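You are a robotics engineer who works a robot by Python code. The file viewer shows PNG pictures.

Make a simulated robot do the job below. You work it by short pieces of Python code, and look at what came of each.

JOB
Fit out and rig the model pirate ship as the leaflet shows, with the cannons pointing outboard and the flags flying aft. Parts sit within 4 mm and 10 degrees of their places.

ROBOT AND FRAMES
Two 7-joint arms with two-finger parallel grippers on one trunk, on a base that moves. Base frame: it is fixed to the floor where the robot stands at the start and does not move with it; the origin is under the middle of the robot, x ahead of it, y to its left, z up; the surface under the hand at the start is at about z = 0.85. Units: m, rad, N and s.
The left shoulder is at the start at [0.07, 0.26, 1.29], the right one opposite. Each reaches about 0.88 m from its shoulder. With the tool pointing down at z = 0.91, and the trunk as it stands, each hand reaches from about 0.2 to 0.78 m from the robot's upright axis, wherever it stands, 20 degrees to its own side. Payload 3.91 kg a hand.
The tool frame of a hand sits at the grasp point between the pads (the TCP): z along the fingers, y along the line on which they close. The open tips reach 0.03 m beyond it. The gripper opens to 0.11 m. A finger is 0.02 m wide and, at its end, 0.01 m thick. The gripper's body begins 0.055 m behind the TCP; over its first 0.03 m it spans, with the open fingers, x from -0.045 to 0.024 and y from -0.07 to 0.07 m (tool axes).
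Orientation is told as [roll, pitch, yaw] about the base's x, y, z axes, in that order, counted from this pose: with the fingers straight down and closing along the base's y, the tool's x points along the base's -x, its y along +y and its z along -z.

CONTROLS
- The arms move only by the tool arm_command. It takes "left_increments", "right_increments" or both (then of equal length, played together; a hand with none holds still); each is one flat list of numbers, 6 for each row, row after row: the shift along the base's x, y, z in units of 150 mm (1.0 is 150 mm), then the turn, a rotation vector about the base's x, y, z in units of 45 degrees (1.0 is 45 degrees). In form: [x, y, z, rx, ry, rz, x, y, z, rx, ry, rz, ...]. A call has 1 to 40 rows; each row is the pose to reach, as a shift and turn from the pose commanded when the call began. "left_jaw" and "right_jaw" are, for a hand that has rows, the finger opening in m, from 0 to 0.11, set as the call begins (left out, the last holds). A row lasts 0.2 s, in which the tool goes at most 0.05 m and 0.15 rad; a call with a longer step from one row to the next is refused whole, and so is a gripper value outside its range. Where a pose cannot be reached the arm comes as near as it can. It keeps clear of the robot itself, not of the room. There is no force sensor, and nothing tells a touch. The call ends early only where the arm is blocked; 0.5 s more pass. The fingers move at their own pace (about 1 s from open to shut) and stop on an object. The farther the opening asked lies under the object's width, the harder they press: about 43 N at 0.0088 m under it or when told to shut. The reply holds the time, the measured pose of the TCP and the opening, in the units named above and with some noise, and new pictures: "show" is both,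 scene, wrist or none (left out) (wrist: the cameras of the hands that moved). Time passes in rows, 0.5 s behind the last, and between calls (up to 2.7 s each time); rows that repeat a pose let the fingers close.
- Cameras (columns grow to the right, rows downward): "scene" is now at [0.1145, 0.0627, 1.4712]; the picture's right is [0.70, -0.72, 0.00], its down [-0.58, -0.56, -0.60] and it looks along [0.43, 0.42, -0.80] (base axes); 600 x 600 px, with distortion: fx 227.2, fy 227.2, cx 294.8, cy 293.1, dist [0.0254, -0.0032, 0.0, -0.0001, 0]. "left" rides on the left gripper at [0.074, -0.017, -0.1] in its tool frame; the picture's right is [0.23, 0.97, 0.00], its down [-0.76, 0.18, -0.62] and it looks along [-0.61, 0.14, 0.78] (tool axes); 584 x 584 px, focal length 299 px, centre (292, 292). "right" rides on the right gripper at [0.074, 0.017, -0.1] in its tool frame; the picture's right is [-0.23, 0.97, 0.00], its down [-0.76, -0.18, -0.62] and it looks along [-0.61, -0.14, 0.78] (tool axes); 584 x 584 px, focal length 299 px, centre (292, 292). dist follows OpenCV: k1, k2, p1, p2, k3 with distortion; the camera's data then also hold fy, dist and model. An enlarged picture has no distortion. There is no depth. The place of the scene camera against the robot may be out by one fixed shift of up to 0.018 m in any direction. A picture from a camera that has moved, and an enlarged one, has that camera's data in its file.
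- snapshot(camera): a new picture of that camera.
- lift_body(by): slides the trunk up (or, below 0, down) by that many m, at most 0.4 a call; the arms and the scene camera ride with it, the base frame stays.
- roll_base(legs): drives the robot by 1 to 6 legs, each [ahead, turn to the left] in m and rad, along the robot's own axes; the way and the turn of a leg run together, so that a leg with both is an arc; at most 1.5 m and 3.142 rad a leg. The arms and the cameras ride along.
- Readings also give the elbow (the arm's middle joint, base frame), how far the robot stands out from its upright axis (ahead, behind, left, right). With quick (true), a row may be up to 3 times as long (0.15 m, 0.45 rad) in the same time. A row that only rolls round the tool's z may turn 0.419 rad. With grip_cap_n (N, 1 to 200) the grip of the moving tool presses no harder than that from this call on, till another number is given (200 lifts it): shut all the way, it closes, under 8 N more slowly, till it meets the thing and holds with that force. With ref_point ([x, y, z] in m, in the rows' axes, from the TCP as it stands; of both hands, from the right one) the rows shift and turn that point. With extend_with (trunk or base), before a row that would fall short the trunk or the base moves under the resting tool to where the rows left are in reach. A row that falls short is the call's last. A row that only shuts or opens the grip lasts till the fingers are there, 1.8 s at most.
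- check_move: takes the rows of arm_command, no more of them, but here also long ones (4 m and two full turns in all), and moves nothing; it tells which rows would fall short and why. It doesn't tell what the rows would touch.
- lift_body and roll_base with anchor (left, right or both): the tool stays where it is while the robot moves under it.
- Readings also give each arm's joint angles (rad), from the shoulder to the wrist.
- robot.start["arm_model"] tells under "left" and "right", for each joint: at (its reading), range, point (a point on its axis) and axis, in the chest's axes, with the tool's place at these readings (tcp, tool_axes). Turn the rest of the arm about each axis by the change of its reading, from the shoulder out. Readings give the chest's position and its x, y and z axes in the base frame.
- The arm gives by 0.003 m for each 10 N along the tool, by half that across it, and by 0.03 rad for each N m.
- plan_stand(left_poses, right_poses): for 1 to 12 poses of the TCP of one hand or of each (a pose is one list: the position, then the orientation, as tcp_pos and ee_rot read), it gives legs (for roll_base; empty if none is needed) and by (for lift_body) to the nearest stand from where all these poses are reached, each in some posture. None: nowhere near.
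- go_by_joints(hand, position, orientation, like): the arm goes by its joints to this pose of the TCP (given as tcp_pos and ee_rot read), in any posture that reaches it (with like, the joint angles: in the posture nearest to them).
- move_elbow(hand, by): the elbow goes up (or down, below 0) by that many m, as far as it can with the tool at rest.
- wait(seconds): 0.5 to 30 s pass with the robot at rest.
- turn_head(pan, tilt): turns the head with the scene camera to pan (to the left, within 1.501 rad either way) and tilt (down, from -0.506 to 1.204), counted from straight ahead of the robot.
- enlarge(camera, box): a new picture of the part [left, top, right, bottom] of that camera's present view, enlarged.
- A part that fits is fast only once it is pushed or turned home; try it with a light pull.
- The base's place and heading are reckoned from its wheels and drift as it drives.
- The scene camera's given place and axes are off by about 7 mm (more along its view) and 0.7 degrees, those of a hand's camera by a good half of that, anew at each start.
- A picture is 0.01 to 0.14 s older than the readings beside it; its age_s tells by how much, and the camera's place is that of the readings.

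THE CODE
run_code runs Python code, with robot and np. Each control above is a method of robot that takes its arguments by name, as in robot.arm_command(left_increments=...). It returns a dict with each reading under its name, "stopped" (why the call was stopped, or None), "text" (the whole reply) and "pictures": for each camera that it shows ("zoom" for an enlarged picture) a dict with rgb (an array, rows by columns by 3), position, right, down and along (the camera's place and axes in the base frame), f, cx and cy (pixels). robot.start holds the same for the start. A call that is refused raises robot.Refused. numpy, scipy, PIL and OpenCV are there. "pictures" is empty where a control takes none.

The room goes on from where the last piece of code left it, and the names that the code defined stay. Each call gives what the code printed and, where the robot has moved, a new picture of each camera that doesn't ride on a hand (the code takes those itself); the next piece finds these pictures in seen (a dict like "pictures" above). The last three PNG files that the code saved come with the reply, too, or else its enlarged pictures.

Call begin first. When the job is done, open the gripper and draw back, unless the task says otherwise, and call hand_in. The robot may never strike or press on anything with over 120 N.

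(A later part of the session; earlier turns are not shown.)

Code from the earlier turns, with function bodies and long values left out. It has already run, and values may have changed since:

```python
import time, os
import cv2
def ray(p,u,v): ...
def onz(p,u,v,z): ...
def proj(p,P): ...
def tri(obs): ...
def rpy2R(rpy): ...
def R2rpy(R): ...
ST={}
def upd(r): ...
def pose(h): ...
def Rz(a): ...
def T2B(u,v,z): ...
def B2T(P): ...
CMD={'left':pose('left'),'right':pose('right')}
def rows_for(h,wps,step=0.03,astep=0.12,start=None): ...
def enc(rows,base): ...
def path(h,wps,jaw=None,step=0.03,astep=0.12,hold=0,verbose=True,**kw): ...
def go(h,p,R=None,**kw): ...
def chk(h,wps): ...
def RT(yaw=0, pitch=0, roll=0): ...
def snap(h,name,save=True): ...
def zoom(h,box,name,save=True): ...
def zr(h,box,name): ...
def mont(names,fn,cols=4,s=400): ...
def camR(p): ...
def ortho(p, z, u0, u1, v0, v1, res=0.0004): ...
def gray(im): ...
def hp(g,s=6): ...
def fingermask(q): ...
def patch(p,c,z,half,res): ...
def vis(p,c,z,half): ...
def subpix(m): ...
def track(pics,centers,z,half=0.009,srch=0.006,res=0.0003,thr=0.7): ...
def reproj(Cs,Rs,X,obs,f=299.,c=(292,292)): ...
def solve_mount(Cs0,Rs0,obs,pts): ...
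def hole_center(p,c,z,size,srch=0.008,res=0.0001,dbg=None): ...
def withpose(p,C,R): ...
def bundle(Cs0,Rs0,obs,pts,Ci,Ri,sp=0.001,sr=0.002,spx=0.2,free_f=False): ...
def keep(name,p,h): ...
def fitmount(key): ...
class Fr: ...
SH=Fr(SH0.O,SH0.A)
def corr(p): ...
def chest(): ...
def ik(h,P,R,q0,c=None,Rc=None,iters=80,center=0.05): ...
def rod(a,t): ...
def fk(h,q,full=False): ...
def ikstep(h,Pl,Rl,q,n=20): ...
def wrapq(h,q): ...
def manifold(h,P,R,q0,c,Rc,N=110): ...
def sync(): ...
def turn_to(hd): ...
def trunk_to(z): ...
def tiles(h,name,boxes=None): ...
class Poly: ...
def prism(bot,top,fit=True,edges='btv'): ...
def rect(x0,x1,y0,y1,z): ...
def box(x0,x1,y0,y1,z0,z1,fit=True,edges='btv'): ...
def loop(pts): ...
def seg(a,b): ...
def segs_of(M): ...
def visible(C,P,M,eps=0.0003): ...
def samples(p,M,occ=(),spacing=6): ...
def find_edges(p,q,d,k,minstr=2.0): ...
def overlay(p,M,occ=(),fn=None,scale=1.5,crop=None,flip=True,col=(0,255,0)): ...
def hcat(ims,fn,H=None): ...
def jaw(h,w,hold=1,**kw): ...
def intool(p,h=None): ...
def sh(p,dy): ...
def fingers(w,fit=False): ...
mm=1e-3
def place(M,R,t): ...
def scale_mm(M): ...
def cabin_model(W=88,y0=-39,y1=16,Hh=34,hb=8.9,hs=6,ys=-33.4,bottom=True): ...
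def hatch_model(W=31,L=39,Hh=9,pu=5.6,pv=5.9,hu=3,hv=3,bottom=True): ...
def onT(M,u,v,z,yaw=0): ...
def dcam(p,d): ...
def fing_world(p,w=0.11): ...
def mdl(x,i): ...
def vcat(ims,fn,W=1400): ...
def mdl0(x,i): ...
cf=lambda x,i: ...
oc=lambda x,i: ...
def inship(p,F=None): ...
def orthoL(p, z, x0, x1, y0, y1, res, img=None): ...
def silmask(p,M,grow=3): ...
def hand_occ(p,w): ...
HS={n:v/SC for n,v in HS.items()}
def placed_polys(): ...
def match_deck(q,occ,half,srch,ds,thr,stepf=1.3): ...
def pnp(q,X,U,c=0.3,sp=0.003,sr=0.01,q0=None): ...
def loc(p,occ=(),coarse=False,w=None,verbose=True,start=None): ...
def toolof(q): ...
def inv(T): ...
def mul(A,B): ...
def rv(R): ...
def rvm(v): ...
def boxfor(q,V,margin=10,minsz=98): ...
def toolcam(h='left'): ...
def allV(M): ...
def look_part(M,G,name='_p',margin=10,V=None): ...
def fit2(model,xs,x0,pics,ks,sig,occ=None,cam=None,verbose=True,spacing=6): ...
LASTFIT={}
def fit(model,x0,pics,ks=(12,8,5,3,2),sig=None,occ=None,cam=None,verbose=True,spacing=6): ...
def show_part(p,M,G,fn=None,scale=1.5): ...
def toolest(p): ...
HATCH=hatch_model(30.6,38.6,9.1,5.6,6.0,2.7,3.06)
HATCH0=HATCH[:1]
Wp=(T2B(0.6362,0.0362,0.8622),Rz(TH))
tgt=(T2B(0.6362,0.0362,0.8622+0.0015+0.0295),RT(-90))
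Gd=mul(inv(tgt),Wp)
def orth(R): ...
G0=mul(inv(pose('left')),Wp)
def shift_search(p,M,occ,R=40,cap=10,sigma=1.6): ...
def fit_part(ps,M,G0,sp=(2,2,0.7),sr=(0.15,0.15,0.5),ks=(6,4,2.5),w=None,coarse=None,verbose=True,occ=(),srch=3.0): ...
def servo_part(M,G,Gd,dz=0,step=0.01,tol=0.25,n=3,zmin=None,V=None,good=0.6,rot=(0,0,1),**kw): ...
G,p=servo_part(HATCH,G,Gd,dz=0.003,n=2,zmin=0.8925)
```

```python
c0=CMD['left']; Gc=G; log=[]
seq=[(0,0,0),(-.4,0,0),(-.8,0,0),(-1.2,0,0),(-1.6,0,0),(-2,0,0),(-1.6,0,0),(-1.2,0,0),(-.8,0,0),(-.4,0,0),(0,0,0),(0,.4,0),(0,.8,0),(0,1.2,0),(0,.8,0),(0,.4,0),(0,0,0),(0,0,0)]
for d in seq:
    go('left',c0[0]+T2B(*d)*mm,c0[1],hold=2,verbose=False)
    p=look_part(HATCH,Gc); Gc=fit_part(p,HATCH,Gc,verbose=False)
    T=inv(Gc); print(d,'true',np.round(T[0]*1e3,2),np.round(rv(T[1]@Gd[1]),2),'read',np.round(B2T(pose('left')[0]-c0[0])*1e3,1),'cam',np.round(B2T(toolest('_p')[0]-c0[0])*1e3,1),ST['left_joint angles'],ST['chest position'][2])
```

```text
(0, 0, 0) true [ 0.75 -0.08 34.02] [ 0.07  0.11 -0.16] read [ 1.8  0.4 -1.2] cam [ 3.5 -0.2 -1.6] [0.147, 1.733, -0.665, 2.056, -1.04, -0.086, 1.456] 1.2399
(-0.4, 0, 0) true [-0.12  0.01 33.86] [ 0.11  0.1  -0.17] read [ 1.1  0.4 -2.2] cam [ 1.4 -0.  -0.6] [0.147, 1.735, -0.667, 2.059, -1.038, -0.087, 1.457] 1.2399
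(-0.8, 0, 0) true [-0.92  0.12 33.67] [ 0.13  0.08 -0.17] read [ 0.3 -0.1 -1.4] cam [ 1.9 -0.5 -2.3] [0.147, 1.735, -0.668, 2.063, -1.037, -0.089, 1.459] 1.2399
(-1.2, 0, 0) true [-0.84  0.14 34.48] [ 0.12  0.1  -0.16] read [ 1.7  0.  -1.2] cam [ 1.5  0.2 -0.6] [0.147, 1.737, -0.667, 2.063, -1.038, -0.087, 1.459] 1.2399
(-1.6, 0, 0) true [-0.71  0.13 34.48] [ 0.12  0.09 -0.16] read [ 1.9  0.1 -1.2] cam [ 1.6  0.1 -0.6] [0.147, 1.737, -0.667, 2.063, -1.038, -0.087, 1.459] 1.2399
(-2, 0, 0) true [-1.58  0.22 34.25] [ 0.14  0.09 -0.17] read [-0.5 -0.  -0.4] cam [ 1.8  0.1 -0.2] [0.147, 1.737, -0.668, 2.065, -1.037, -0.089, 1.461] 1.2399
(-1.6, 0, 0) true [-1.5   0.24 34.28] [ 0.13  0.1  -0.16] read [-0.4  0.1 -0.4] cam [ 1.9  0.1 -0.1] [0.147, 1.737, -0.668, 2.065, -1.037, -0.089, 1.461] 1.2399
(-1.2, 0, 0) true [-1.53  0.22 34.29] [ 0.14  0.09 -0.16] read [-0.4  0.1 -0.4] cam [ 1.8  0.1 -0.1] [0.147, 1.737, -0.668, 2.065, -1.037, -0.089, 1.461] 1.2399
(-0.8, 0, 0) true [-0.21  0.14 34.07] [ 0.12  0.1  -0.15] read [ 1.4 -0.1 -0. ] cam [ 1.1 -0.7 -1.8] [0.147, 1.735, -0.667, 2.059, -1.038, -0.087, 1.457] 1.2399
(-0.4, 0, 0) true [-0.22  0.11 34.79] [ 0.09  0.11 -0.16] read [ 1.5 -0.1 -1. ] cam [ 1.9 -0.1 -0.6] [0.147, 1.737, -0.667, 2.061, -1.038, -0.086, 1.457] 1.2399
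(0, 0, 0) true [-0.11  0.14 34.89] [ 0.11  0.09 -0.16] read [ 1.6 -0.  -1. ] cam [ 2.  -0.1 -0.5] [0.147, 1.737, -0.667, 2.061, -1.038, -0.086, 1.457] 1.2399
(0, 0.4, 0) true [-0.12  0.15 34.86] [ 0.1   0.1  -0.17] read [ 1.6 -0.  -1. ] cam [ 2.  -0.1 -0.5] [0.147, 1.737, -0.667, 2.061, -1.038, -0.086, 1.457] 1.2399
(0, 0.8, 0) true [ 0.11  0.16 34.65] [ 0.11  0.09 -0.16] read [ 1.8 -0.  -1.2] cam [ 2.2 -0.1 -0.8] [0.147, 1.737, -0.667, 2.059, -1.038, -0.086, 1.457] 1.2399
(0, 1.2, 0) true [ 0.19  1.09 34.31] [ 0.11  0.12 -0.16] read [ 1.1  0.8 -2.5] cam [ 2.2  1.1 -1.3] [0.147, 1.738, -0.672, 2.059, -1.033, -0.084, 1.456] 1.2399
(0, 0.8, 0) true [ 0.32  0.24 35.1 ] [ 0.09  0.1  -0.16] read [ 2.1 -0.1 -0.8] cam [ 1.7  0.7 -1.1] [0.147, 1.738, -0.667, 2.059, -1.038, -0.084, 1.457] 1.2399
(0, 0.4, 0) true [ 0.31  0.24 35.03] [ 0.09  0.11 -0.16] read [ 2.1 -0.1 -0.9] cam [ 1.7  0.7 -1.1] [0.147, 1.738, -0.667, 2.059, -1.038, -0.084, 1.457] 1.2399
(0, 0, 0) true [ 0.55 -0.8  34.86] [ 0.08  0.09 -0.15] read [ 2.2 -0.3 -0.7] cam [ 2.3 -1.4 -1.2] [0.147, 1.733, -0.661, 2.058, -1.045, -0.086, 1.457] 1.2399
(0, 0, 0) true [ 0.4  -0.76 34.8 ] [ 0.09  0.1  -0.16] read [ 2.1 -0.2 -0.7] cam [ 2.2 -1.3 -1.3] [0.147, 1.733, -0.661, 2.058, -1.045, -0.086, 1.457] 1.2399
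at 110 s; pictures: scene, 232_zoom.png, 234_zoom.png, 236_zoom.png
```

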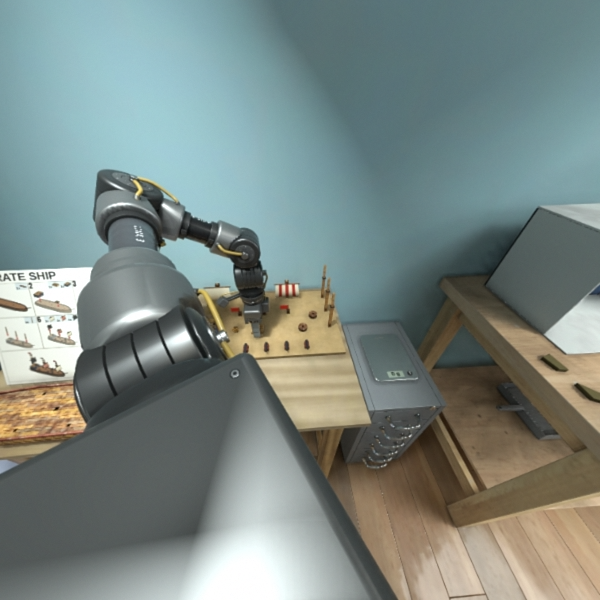

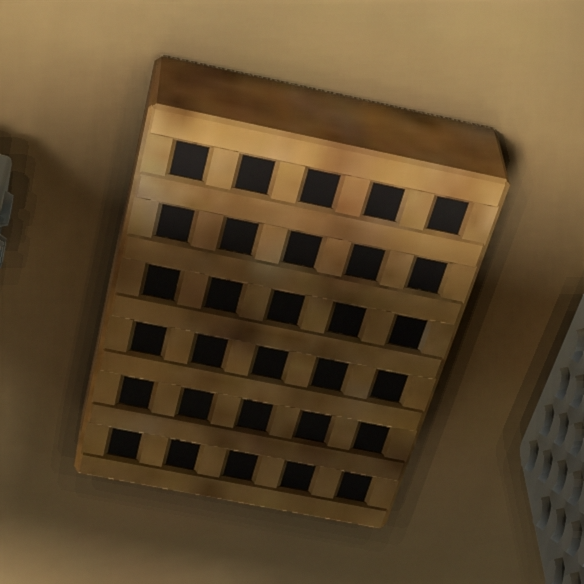

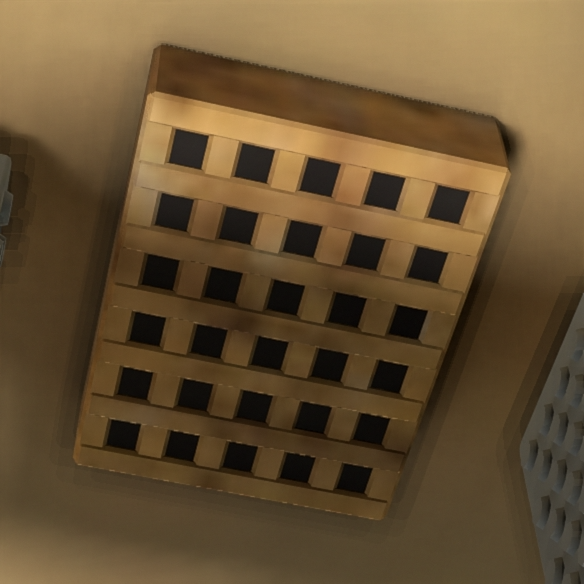

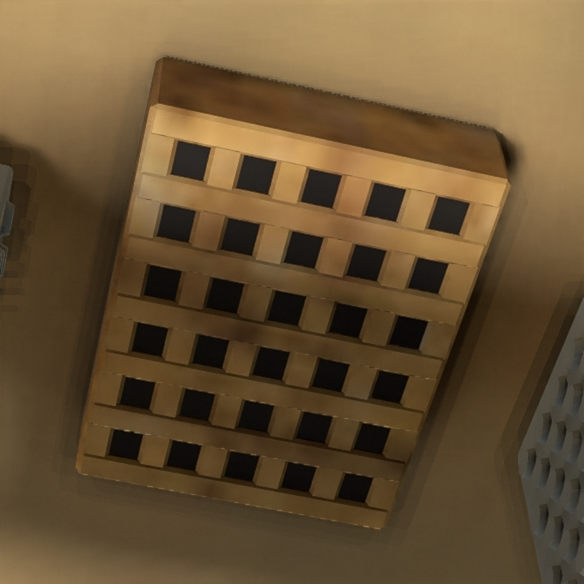

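```python
def slide(by,verbose=True):
    z0=ST['chest position'][2]; r=upd(robot.lift_body(by=float(by)))
    for h in CMD: CMD[h]=(CMD[h][0]+[0,0,by],CMD[h][1])
    if verbose or r['stopped']: print('slide',by,'chest dz',round(ST['chest position'][2]-z0,4),r['stopped'],ST['left_joint angles'])
    return r
r=slide(-0.0033); print(r['text'][:200])
G0=mul(Gc,(np.array([0,0,0.0033]),np.eye(3)))
p=look_part(HATCH,G0); Gc=fit_part(p,HATCH,G0); T=inv(Gc); print('true',np.round(T[0]*1e3,2),np.round(rv(T[1]@Gd[1]),2))
go('left',*CMD['left'],hold=2)
p=look_part(HATCH,Gc); Gc=fit_part(p,HATCH,Gc); T=inv(Gc); print('true',np.round(T[0]*1e3,2),np.round(rv(T[1]@Gd[1]),2),ST['left_joint angles'],ST['chest position'])
show_part(p,HATCH,Gc,'a.png')
```

```text
slide -0.0033 chest dz 0.0 None [0.145, 1.724, -0.663, 2.051, -1.044, -0.091, 1.452]
time_s: 110.7
left_tcp_pos: [0.5859, 0.2509, 0.8933]
left_ee_rot: [-0.003, 0.002, -1.225]
left_gripper_width: 0.0504
left_joint angles: [0.145, 1.724, -0.663, 2.051, -1.044, -0.091, 1.452]
left_elbow:
fit [-0.54  0.15  0.43 -0.   -0.01 -0.01] sd [0.01 0.03 0.04 0.04 0.04 0.02] n 789 med px 0.4 good 0.82
true [ 0.94 -0.92 31.07] [ 0.09  0.11 -0.14]
left at T [0.6362 0.0355 0.8934] err mm [ 2.2 -0.8 -2.2] rot err [ 0.12  0.17 -0.01] w 0.0504
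fit [ 0.13 -0.07 -0.08 -0.01  0.    0.01] sd [0.01 0.03 0.04 0.04 0.04 0.02] n 785 med px 0.4 good 0.82
true [ 0.81 -0.85 31.15] [ 0.1   0.11 -0.16] [0.145, 1.724, -0.663, 2.051, -1.044, -0.091, 1.452] [0.0008, 0.0003, 1.2399]
at 111 s; pictures: scene, a.png
```

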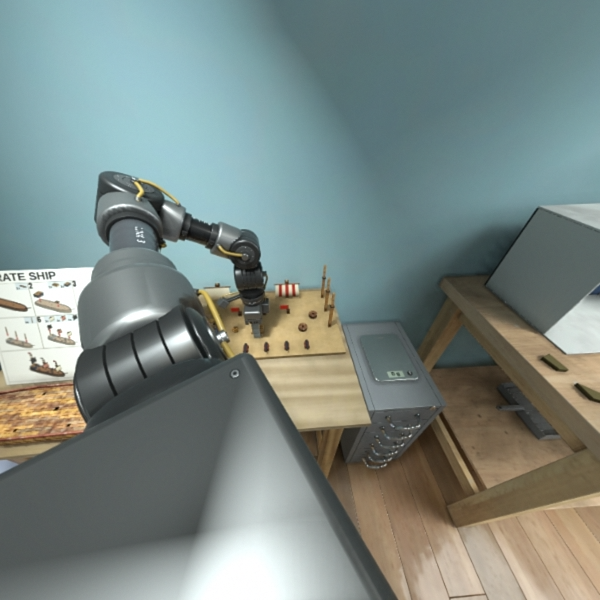

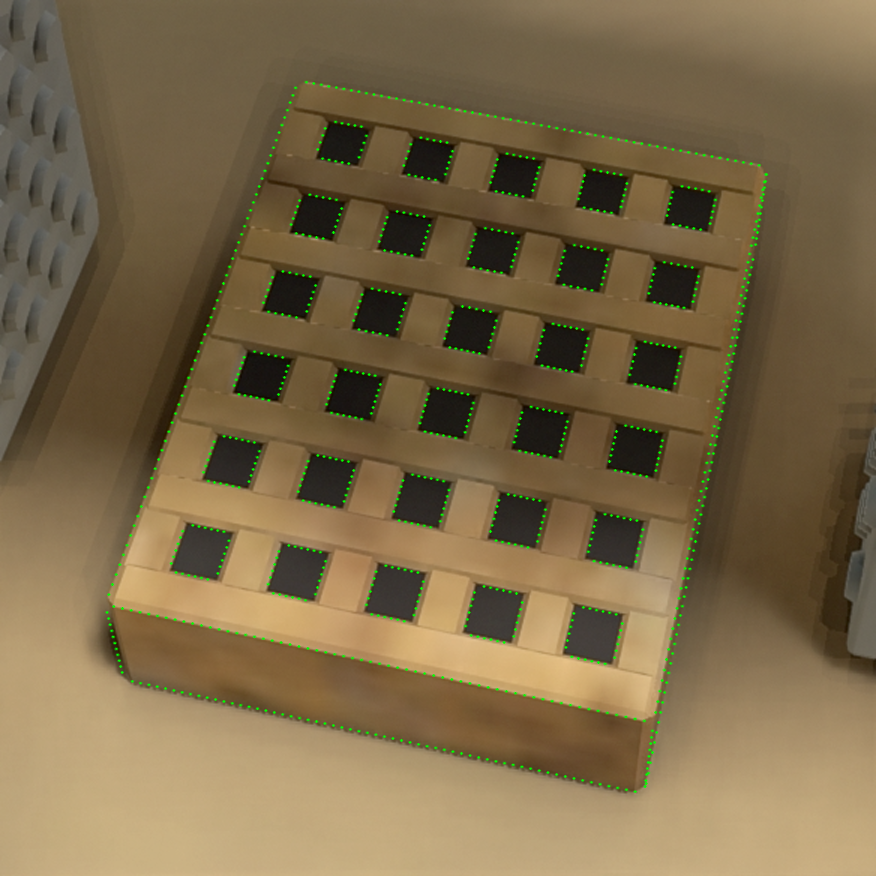

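```python
def rel(d,h='left',F=None,**kw):
    return go(h,CMD[h][0]+(F or SH).R@np.array(d,float)*mm,CMD[h][1],**kw)
rel((-0.8,0.6,0),hold=2)
jaw('left',0.0,hold=6,grip_cap_n=20)
p=look_part(HATCH,Gc); G1=fit_part(p,HATCH,Gc); print(G1[0]*1e3,rv(Gd[1].T@G1[1])); a_=show_part(p,HATCH,G1,scale=1.2)
rel((0,0,25),step=0.005,hold=2)
p=look_part(HATCH,G1); G2=fit_part(p,HATCH,G1,sr=(2,2,1)); print(G2[0]*1e3,rv(Gd[1].T@G2[1])); b_=show_part(p,HATCH,G2,scale=1.2)
hcat([a_,b_],'a.png'); zr('left',[200,130,400,330],'b')
```

```text
left at T [0.6333 0.0362 0.8936] err mm [ 0.  -0.7 -2. ] rot err [ 0.23  0.11 -0.01] w 0.0504
left at T [0.6332 0.0363 0.894 ] err mm [-0.  -0.6 -1.6] rot err [ 0.12  0.17 -0.01] w 0.029
fit [ 0.68 -1.46 -0.37 -0.07  0.07 -0.18] sd [0.01 0.04 0.05 0.05 0.06 0.02] n 635 med px 0.41 good 0.85
[-0.6687 -0.0669 31.5226] [-0.1708 -0.0434 -0.0281]
left at T [0.6344 0.0362 0.9187] err mm [ 1.2 -0.7 -1.9] rot err [ 0.23  0.17 -0.01] w 0.029
fit [-0.01  0.1   0.08  0.21  0.04  0.  ] sd [0.01 0.03 0.04 0.04 0.06 0.02] n 643 med px 0.31 good 0.92
[-0.5661 -0.0815 31.4443] [ 0.04   -0.0076 -0.0261]
at 116 s; pictures: scene, a.png, b.png
```

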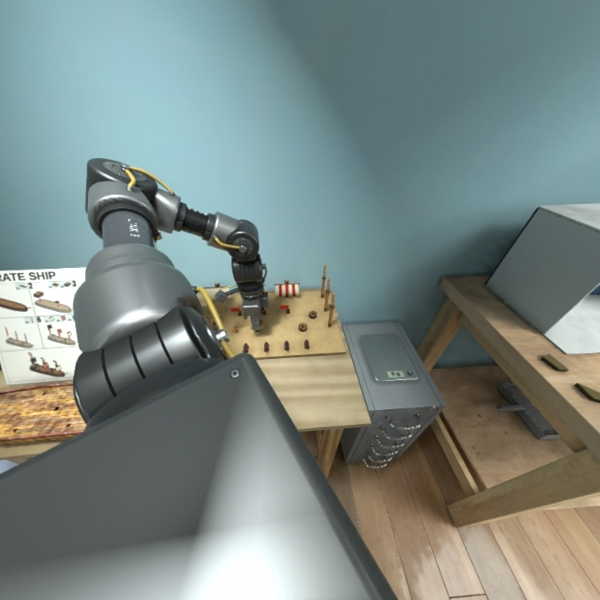

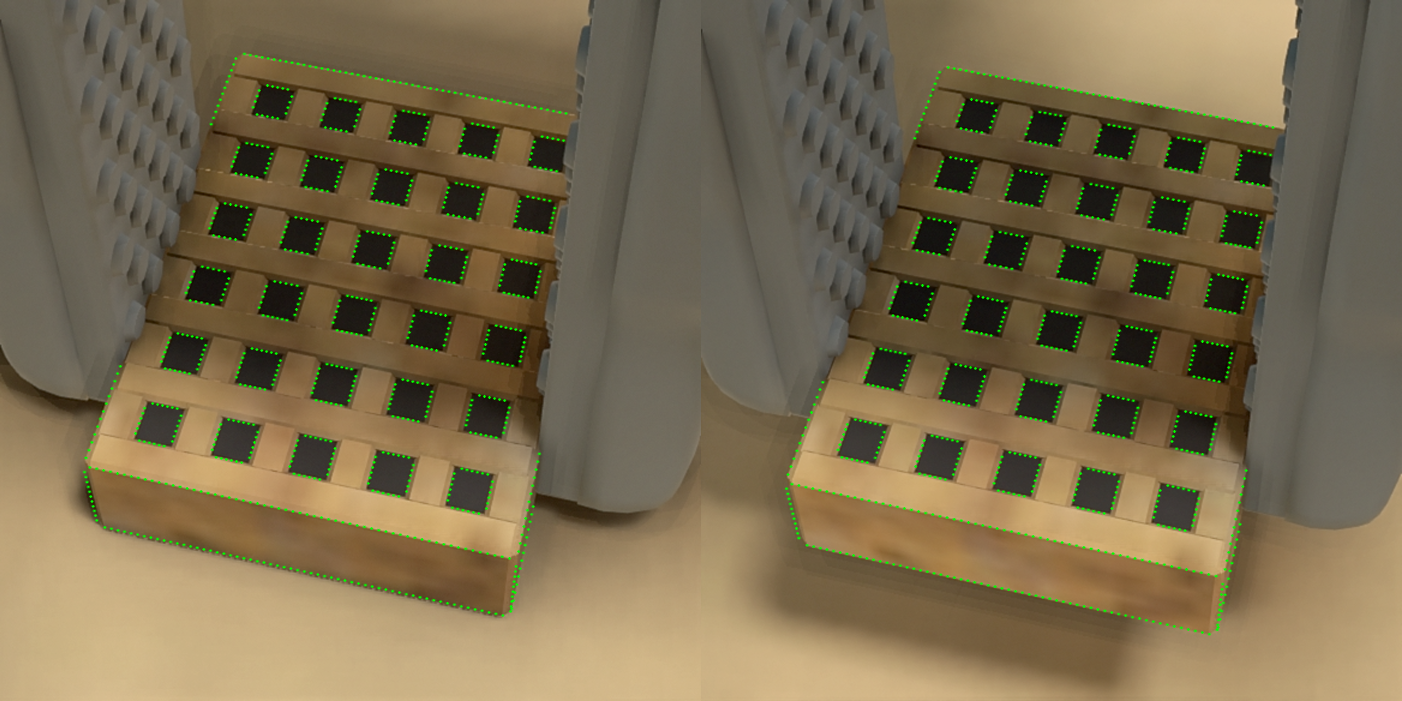

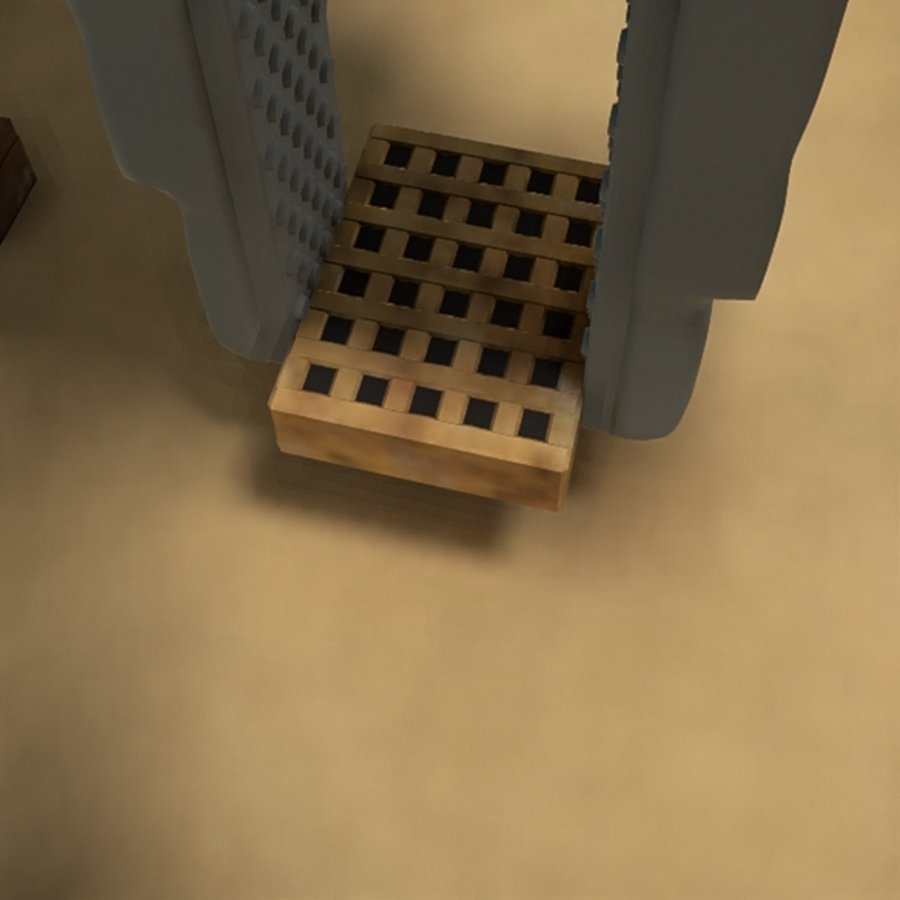

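```python
GH=G2
rel((0,0,60),hold=1); zr('left',[200,60,400,260],'a')
def CH():
    c,Rc=chest(); a=np.arctan2(Rc[1,0],Rc[0,0]); return Fr([c[0],c[1],0],a)
F=CH(); print(F.l(pose('left')[0]),F.l(pose('right')[0]))
wp=[(T2B(0.63,0.036,1.10),RT(-90)),(T2B(0.56,0.0,1.12),RT(-90))]
print(chk('left',wp)); path('left',wp); print(F.l(pose('left')[0]),ST['left_joint angles'])
wp=[(F.w([0.36,-0.02,1.10]),F.rot(0,0,70))]
print(chk('right',wp))
wp=[(F.w([0.30,0.05,1.10]),F.rot(0,0,80))]
print(chk('right',wp))
```

```text
left at T [0.6331 0.0342 0.9792] err mm [-0.2 -2.7 -1.4] rot err [ 0.12  0.17 -0.01] w 0.029
[0.2778 0.5693 0.9792] [ 0.3981 -0.1645  1.1478]
every row is in reach
left at T [ 0.563  -0.0007  1.1187] err mm [ 3.  -0.7 -1.3] rot err [ 0.23  0.17 -0.19] w 0.029
[0.2743 0.491  1.1187] [0.22, 2.18, -0.182, 2.409, -1.155, 0.442, 1.868]
right hand would fall short: row 9 (row 9: joint 4, 5, 7 at its end (1 is at the shoulder); short by 0.018 m and 0.14 rad; another posture of the arm reaches the last pose; with extend_with the robot looks for a place from which the rows are in reach)
right hand would fall short: row 7, 8, 9, 10 (row 7: joint 4 at its end (1 is at the shoulder); short by 0.013 m and 0.07 rad; another posture of the arm reaches the last pose; with extend_with the robot looks for a place from which the rows are in reach)
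at 120 s; pictures: scene, a.png
```

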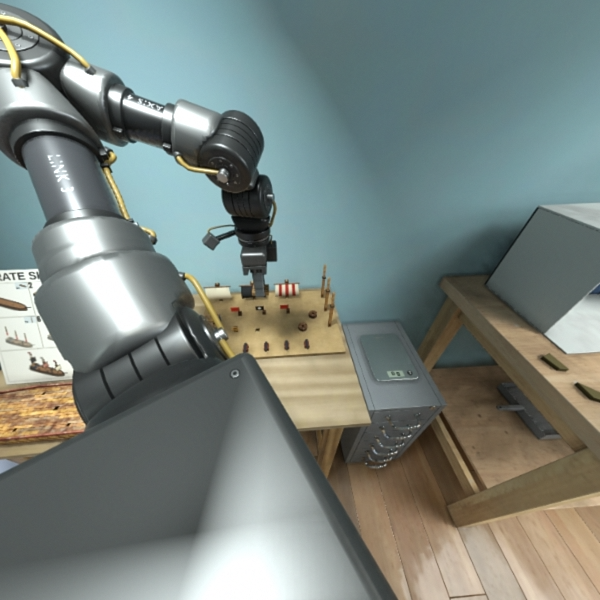

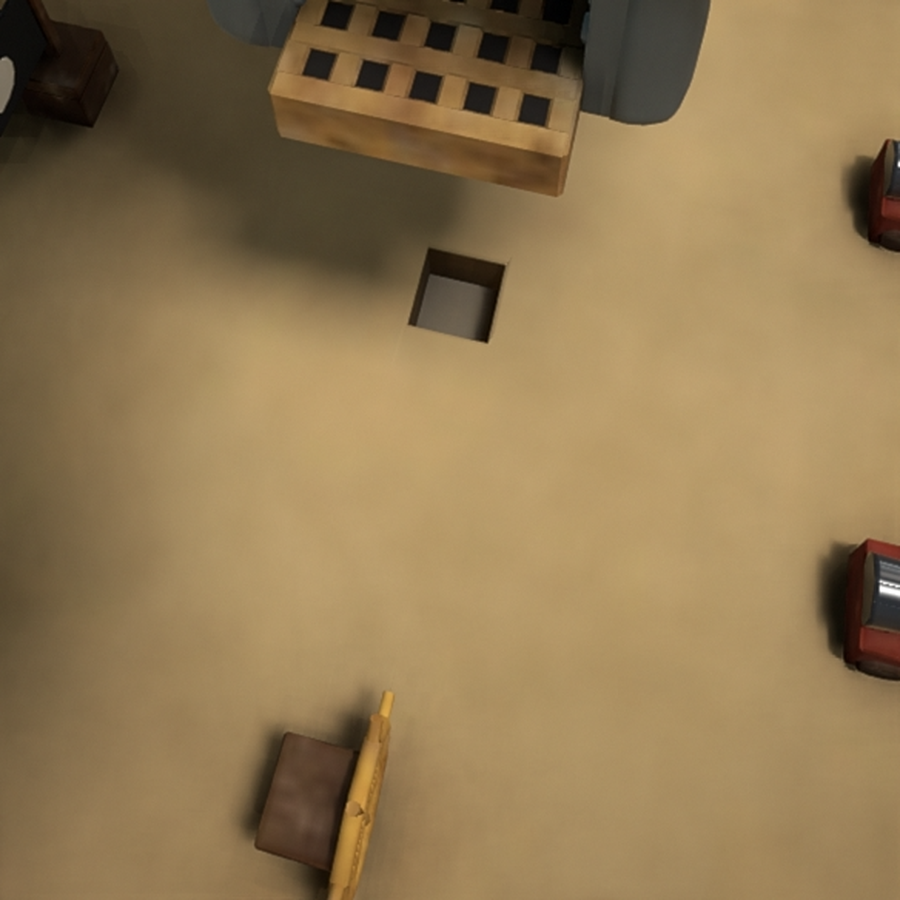

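```python
def lookR(zdir,xhint):
    z=np.array(zdir,float);z/=np.linalg.norm(z);x=np.array(xhint,float);x-=z*(x@z);x/=np.linalg.norm(x);return np.c_[x,np.cross(z,x),z]
qr=np.array(ST['right_joint angles']); c,Rc=chest(); print(qr)
for pos,zd in(([0.40,0.16,1.08],[-0.1,1,-0.15]),([0.33,0.18,1.08],[0,1,-0.15])):
  for xh in([0,0,1],[0,0,-1],[1,0,0],[-1,0,0]):
    R=F.R@lookR(zd,xh); M=manifold('right',F.w(pos),R,qr,c,Rc)
    M=[m for m in M if abs(m[1][6])<2.8 and m[2][2]>1.1]
    if M: b=max(M,key=lambda m:m[0]); print(pos,xh,round(b[0],2),np.round(b[1],2),F.l(b[2]), '|',chk('right',[(F.w(pos),R)])[:100])
```

```text
[ 2.506  0.354 -2.196  2.251 -0.85   0.538 -2.897]
[0.4, 0.16, 1.08] [0, 0, 1] 0.56 [ 1.19  0.28 -1.49  1.95 -0.25 -0.06 -1.91] [ 0.4165 -0.3362  1.1034] | every row is in reach
[0.4, 0.16, 1.08] [0, 0, -1] 0.56 [ 1.2   0.28 -1.5   1.95 -0.24 -0.05  1.23] [ 0.4173 -0.3364  1.1055] | right hand would fall short: row 4, 5, 6, 7, 8, 9, 10, 11, 12, 13, 14 (row 4: joint 5, 7 at its end 
[0.4, 0.16, 1.08] [1, 0, 0] 0.56 [ 1.19  0.28 -1.48  1.95 -0.26 -0.06 -0.33] [ 0.4161 -0.3361  1.1022] | every row is in reach
[0.4, 0.16, 1.08] [-1, 0, 0] -1.46 [ 0.91 -0.95  1.03  1.65 -2.93 -0.86  2.76] [0.2697 0.032  1.1028] | right hand would fall short: row 9, 10 (row 9: joint 3, 7 at its end (1 is at the shoulder); short b
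[0.33, 0.18, 1.08] [0, 0, 1] 0.36 [ 1.58  0.07 -2.15  2.15  0.48 -0.45 -1.82] [ 0.4495 -0.2614  1.2272] | every row is in reach
[0.33, 0.18, 1.08] [0, 0, -1] 0.36 [ 1.58  0.08 -2.14  2.15  0.47 -0.45  1.32] [ 0.4493 -0.2634  1.2241] | right hand would fall short: row 6, 7, 8, 9, 10, 11, 12, 13, 14 (row 6: joint 4, 7 at its end (1 is 
[0.33, 0.18, 1.08] [1, 0, 0] 0.36 [ 1.59  0.07 -2.16  2.15  0.49 -0.45 -0.25] [ 0.4495 -0.2602  1.2292] | right hand would fall short: row 6, 7, 8, 9, 10, 11, 12, 13, 14, 15, 16, 17, 18, 19, 20, 21 (row 6: 
[0.33, 0.18, 1.08] [-1, 0, 0] 0.36 [ 1.23  0.2  -1.68  2.15 -0.03 -0.44  2.8 ] [ 0.4245 -0.3043  1.1102] | right hand would fall short: row 8, 9, 10 (row 8: joint 7 at its end (1 is at the shoulder); short b
at 120 s; pictures: scene
```

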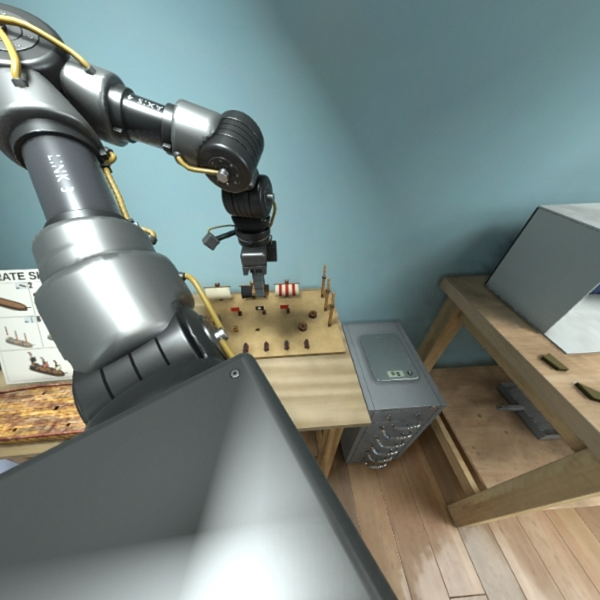

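```python
RP=([0.42,0.18,1.08],lookR([-0.2,1,0.05],[0,0,1]))
wp=[(F.w(RP[0]),F.R@RP[1])]; print(chk('right',wp))
wl=[(F.w([0.36,0.42,1.19]),RT(-120))]; print(chk('left',wl))
path('left',wl); path('right',wp,hold=2); print(ST['right_joint angles'],F.l(ST['right_elbow']),ST['left_joint angles'])
p=snap('right','a')
P,R=pose('left'); zoom('right',boxfor(p,[P+R@[0,0,0.03]],minsz=98),'b')
```

```text
every row is in reach
every row is in reach
left at T [ 0.5447 -0.1103  1.1889] err mm [ 2.1 -0.1 -1.1] rot err [ 0.31 -0.04  0.02] w 0.029
right at T [ 0.3637 -0.2793  1.0787] err mm [ 1.6 -0.  -1.3] rot err [ 0.09 -0.13  0.12] w 0.1102
[1.229, 0.215, -1.674, 1.737, 0.08, 0.255, -1.929] [ 0.4233 -0.3078  1.1088] [-0.129, 2.361, 0.297, 2.227, -1.1, 0.654, 1.534]
at 126 s; pictures: scene, a.png, b.png
```

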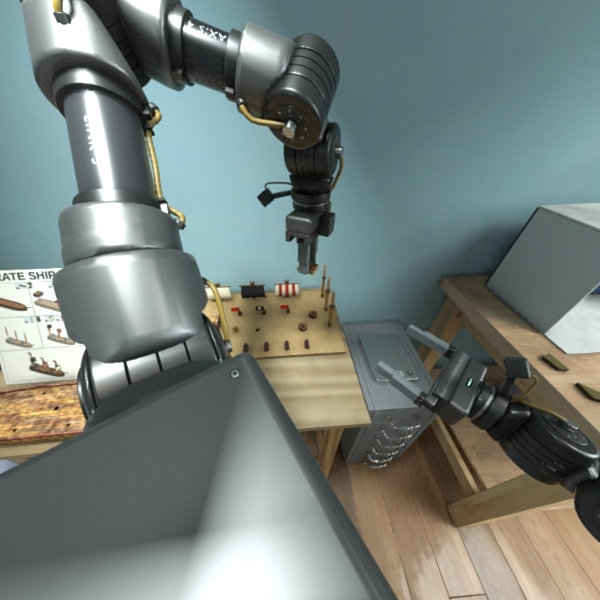

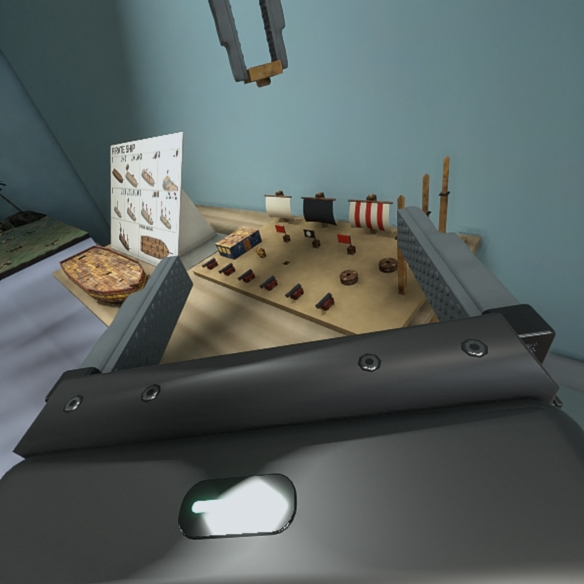

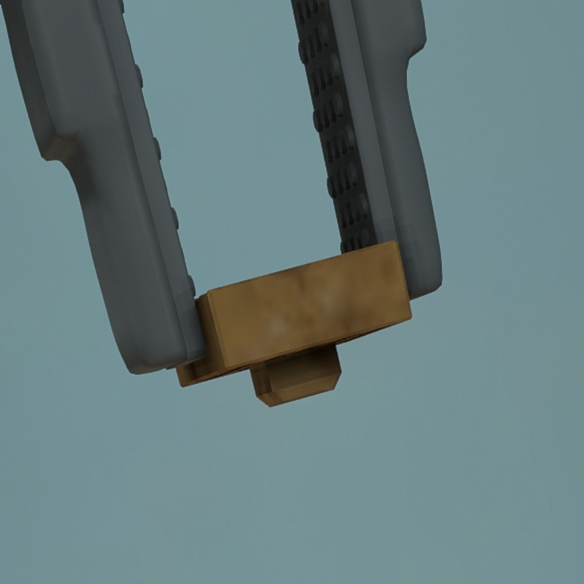

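```python
trunk_to(1.34); turn_to(-0.1)
r=upd(robot.turn_head(pan=0.9,tilt=0.9))
def tool_for(Tpart,G,F=None):
    F=F or SH; T=mul(Tpart,inv(G)); return (F.w(T[0]),orth(F.R@T[1]))
def partS(name,yaw=0,dz=0): return (HS[name]+[0,0,dz],Rz(np.radians(yaw)))
wp=[tool_for(partS('hatch',0,0.2),GH),tool_for(partS('hatch',0,0.05),GH),tool_for(partS('hatch',0,0.0),GH)]
print(chk('left',wp)); print(ST['left_joint angles'],B2T(pose('right')[0]))
```

```text
chest [0.0008, -0.0007, 1.3394] None
base [0.0002, 0.0013, -0.078] None left T [0.5031 0.2356 1.2911]
every row is in reach
[-0.129, 2.354, 0.307, 2.225, -1.112, 0.658, 1.531] [ 0.4575 -0.0102  1.1809]
at 131 s; pictures: scene
```

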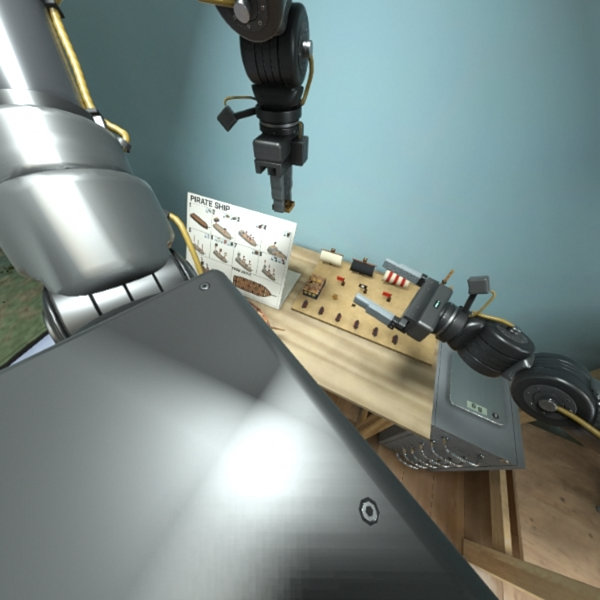

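```python
path('left',wp[:2],hold=2); print(ST['left_joint angles'],B2T(ST['left_elbow']))
def held(M,G): return place(M,G[1],G[0])
p=snap('left','a'); q=loc(p,held(HATCH,GH),coarse=True)
def reanchor(q):
    # shift SH so that readings agree with the visual fix (yaw and position only)
    global SH
    q0=q['q0']; a=cv2.Rodrigues(camR(q0)@camR(q).T)[0].ravel()[2]
    Cw=SH.w(q0['position']); A=SH.A+a; O=Cw-Rz(A)@q['position']
    print('ship moved by',np.round((O-SH.O)*1e3,1),round(np.degrees(a),2)); SH=Fr(O,A)
reanchor(q)
snap('right','b')
```

```text
left at T [0.4086 0.409  0.9649] err mm [-1.2  0.  -2.4] rot err [ 0.09  0.22 -0.23] w 0.029
[0.436, 1.785, -1.21, 2.231, -0.827, -0.264, 0.826] [0.3156 0.5562 1.3878]
coarse 159 / 159
loc n 257 / 268 med 0.06 d mm [ 0.35  1.51 -0.84] d deg [0.04 0.09 0.12] sd [0.08 0.04 0.02]
ship moved by [ 0.2 -1.6  0.8] -0.12
at 135 s; pictures: scene, a.png, b.png
```

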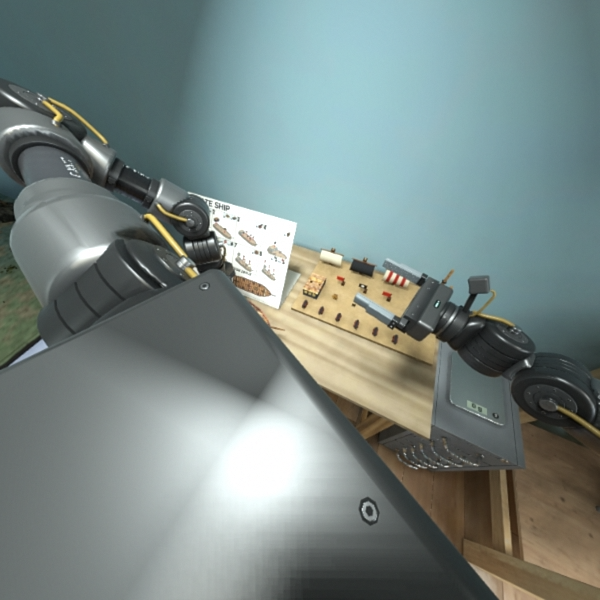

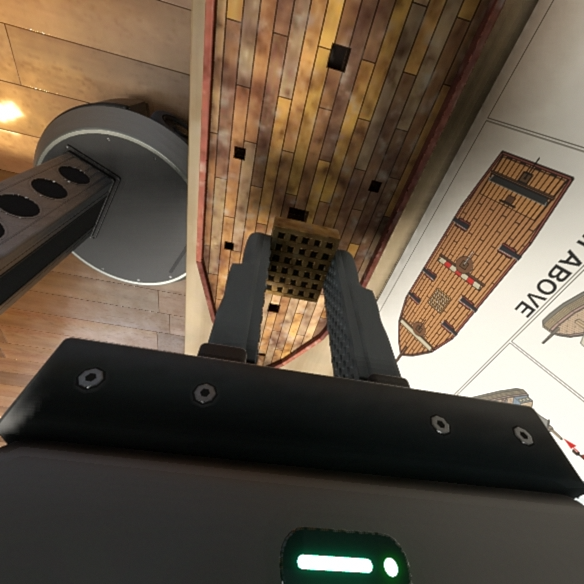

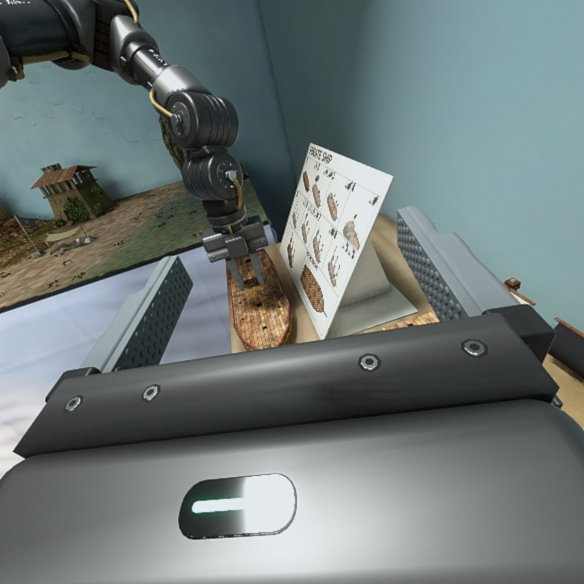

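```python
def measure(M,G,T,verbose=True,name='_s',ref=(0,0,0)):
    p=snap('left',name,save=False); q=loc(p,held(M,G),verbose=False)
    if q['n']<12: raise RuntimeError('no fix')
    Pp=mul(toolof(q),G); ref=np.array(ref,float)
    e=(Pp[0]+Pp[1]@ref-T[0]-T[1]@ref)*1e3; er=rv(Pp[1]@T[1].T)
    if verbose: print('  pos err',np.round(e,2),'rot',np.round(er,2),'n',q['n'],'sd',np.round(np.sqrt(np.diag(q['cov']))[:3],2),'d',np.round((q['position']-q['q0']['position'])*1e3,1),'w',ST['left_gripper_width'])
    return e,er,q
def nudge(d,dr,about,step=0.005,hold=2,**kw):
    # shift d (mm) and turn dr (deg) in ship axes, about a point given in the tool frame
    P,R=CMD['left']; A=P+R@about; dR=rvm(SH.R@np.array(dr,float))
    return go('left',A+dR@(P-A)+SH.R@np.array(d,float)*mm,orth(dR@R),step=step,hold=hold,verbose=False,**kw)
def servo_ship(M,G,T,dz,tol=0.35,n=6,ref=(0,0,0),rtol=0.35,step=0.008):
    Tt=(T[0]+[0,0,dz*mm],T[1]); ab=G[0]+G[1]@np.array(ref,float)
    e,er,q=measure(M,G,Tt,ref=ref)
    for it in range(n):
        if np.abs(e[:2]).max()<tol and abs(e[2])<1.0 and np.abs(er).max()<rtol: break
        if np.abs(e[:2]).max()>8 or np.abs(er).max()>6: raise RuntimeError('large error')
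        g=1.0 if it<2 else 0.7
        r=nudge(-e*[g,g,1 if abs(e[2])>0.7 else 0],-er*(np.abs(er)>rtol*0.5),ab,step=step)
        if r.get('bad'): raise RuntimeError('move failed')
        e,er,q=measure(M,G,Tt,ref=ref)
    return e,er,q
p=look_part(HATCH,GH); GH=fit_part(p,HATCH,GH,sr=(2,2,1))
T=partS('hatch')
t0=time.time(); e,er,q=servo_ship(HATCH,GH,T,9); print(time.time()-t0)
def side(pt,name='b',sz=98):
    p=snap('right','_r',save=False); return zoom('right',boxfor(p,[SH.w(pt)],minsz=sz),name)
side(HS['hatch']); snap('left','a')
```

```text
fit [ 0.02  0.04  0.06  0.05 -0.07  0.03] sd [0.01 0.04 0.05 0.04 0.06 0.03] n 638 med px 0.37 good 0.91
  pos err [-0.17  0.89 39.14] rot [ 0.07  0.16 -0.06] n 257 sd [0.08 0.04 0.02] d [ 0. -0.  0.] w 0.029
  pos err [-0.05 -1.16  2.43] rot [ 0.07  0.14 -0.08] n 221 sd [0.05 0.02 0.02] d [-1.2 -1.2  0.3] w 0.029
  pos err [0.5  0.35 0.17] rot [ 0.07  0.15 -0.08] n 215 sd [0.05 0.03 0.02] d [-1.3 -0.5  1.7] w 0.029
  pos err [0.5  0.19 0.28] rot [ 0.07  0.14 -0.08] n 214 sd [0.05 0.03 0.02] d [-1.4 -0.6  1.7] w 0.029
  pos err [-0.23 -0.08  0.03] rot [ 0.07  0.18 -0.08] n 214 sd [0.05 0.03 0.02] d [-1.  -0.8  1.5] w 0.029
19.289467811584473
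at 138 s; pictures: scene, b.png, a.png
```

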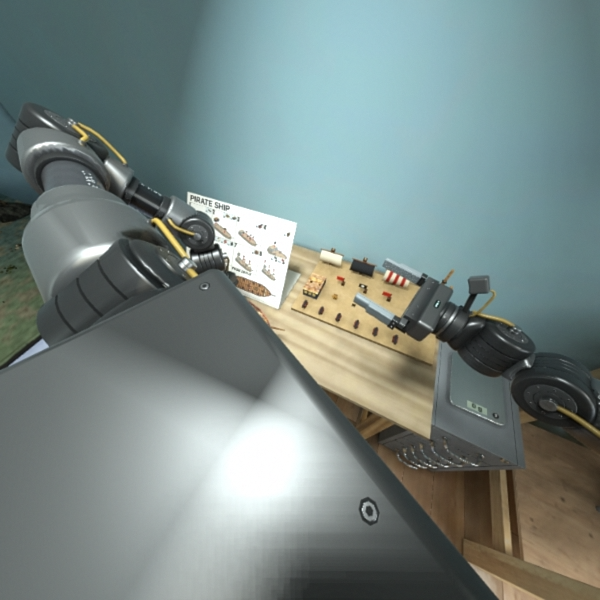

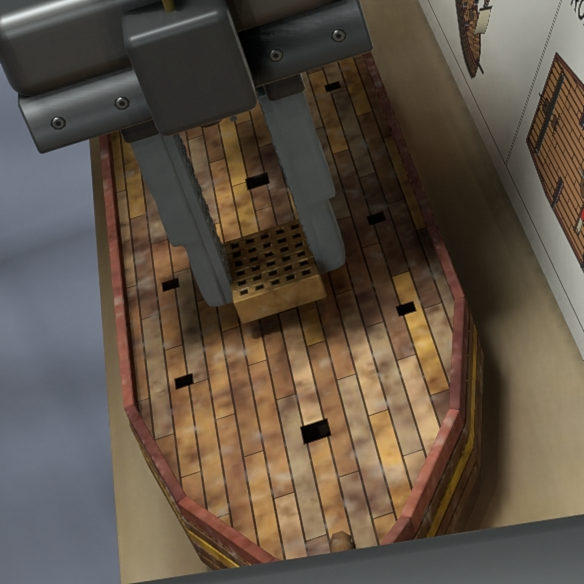

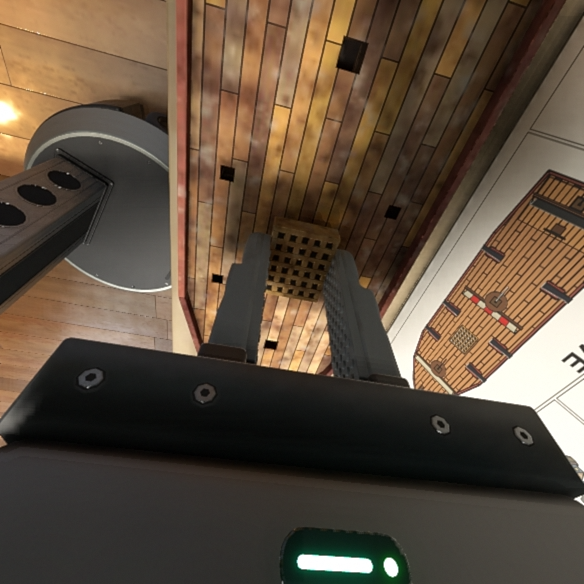

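```python
def descend(M,G,T,steps,z0,ref=(0,0,0),lagmax=2.5,refit=True,V=None,lat=0.0,**kw):
    zc=z0; out=None
    for s in steps:
        d=np.array([0,0,-s],float)
        if out is not None and lat: d[:2]=-lat*np.clip(out[0][:2],-1,1)*(np.abs(out[0][:2])>0.35)
        r=nudge(d,[0,0,0],G[0],step=0.002); zc-=s
        if refit:
            p=look_part(M,G,V=V); G2=fit_part(p,M,G,sr=(2,2,1),sp=(1,1,1),verbose=False,**kw)
            sl=np.r_[G[1].T@(G2[0]-G[0])*1e3,rv(G[1].T@G2[1])]
            if LASTFIT['good']>0.5 and np.abs(sl).max()>0.35: print('   slip',np.round(sl,2),'good',round(LASTFIT['good'],2)); G=G2
        e,er,q=measure(M,G,T,verbose=False,ref=ref); out=(e,er,q)
        print(f'  cmd z {zc:.1f} pos',np.round(e,2),'rot',np.round(er,2),'lag',round(e[2]-zc,2),'n',q['n'],'w',ST['left_gripper_width'])
        if r.get('bad') or e[2]-zc>lagmax: print('  blocked'); break
    return G,zc,out
GH,zc,out=descend(HATCH,GH,T,[3,2,2,2,1.5],9+e[2])
side(HS['hatch']);
```

```text
cmd z 6.0 pos [-0.2   0.06  6.1 ] rot [ 0.06  0.15 -0.06] lag 0.08 n 213 w 0.029
  cmd z 4.0 pos [-0.1   0.08  3.82] rot [ 0.05  0.16 -0.06] lag -0.21 n 205 w 0.029
  cmd z 2.0 pos [-0.    0.15  2.54] rot [ 0.05  0.15 -0.07] lag 0.51 n 203 w 0.029
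  cmd z 0.0 pos [-0.51  0.05  1.15] rot [ 0.17  0.04 -0.05] lag 1.12 n 202 w 0.029
  cmd z -1.5 pos [-0.51  0.04  1.13] rot [ 0.17  0.04 -0.06] lag 2.61 n 200 w 0.029
  blocked
at 142 s; pictures: scene, b.png
```

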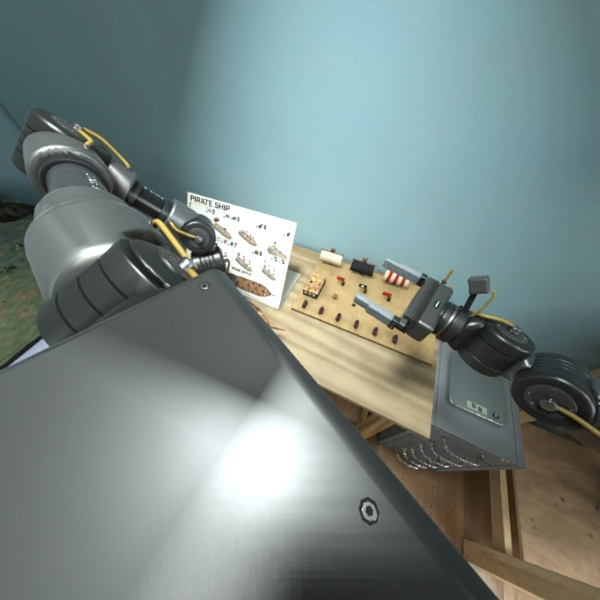

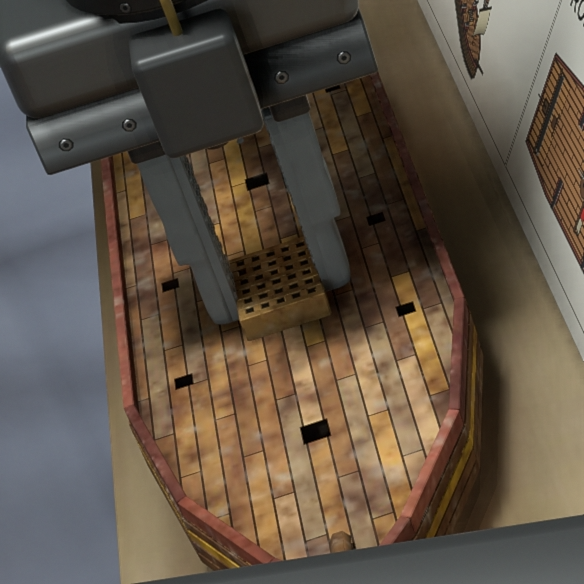

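```python
GH,zc,out=descend(HATCH,GH,T,[1.5,1.5],zc,lagmax=6)
p=look_part(HATCH,GH); show_part(p,None or HATCH,GH,'a.png',scale=2)
```

```text
cmd z -3.0 pos [-0.5   0.04  1.12] rot [ 0.19  0.   -0.06] lag 4.09 n 201 w 0.029
  cmd z -4.5 pos [-0.51  0.04  1.12] rot [ 0.2   0.   -0.06] lag 5.59 n 202 w 0.029
at 144 s; pictures: scene, a.png
```

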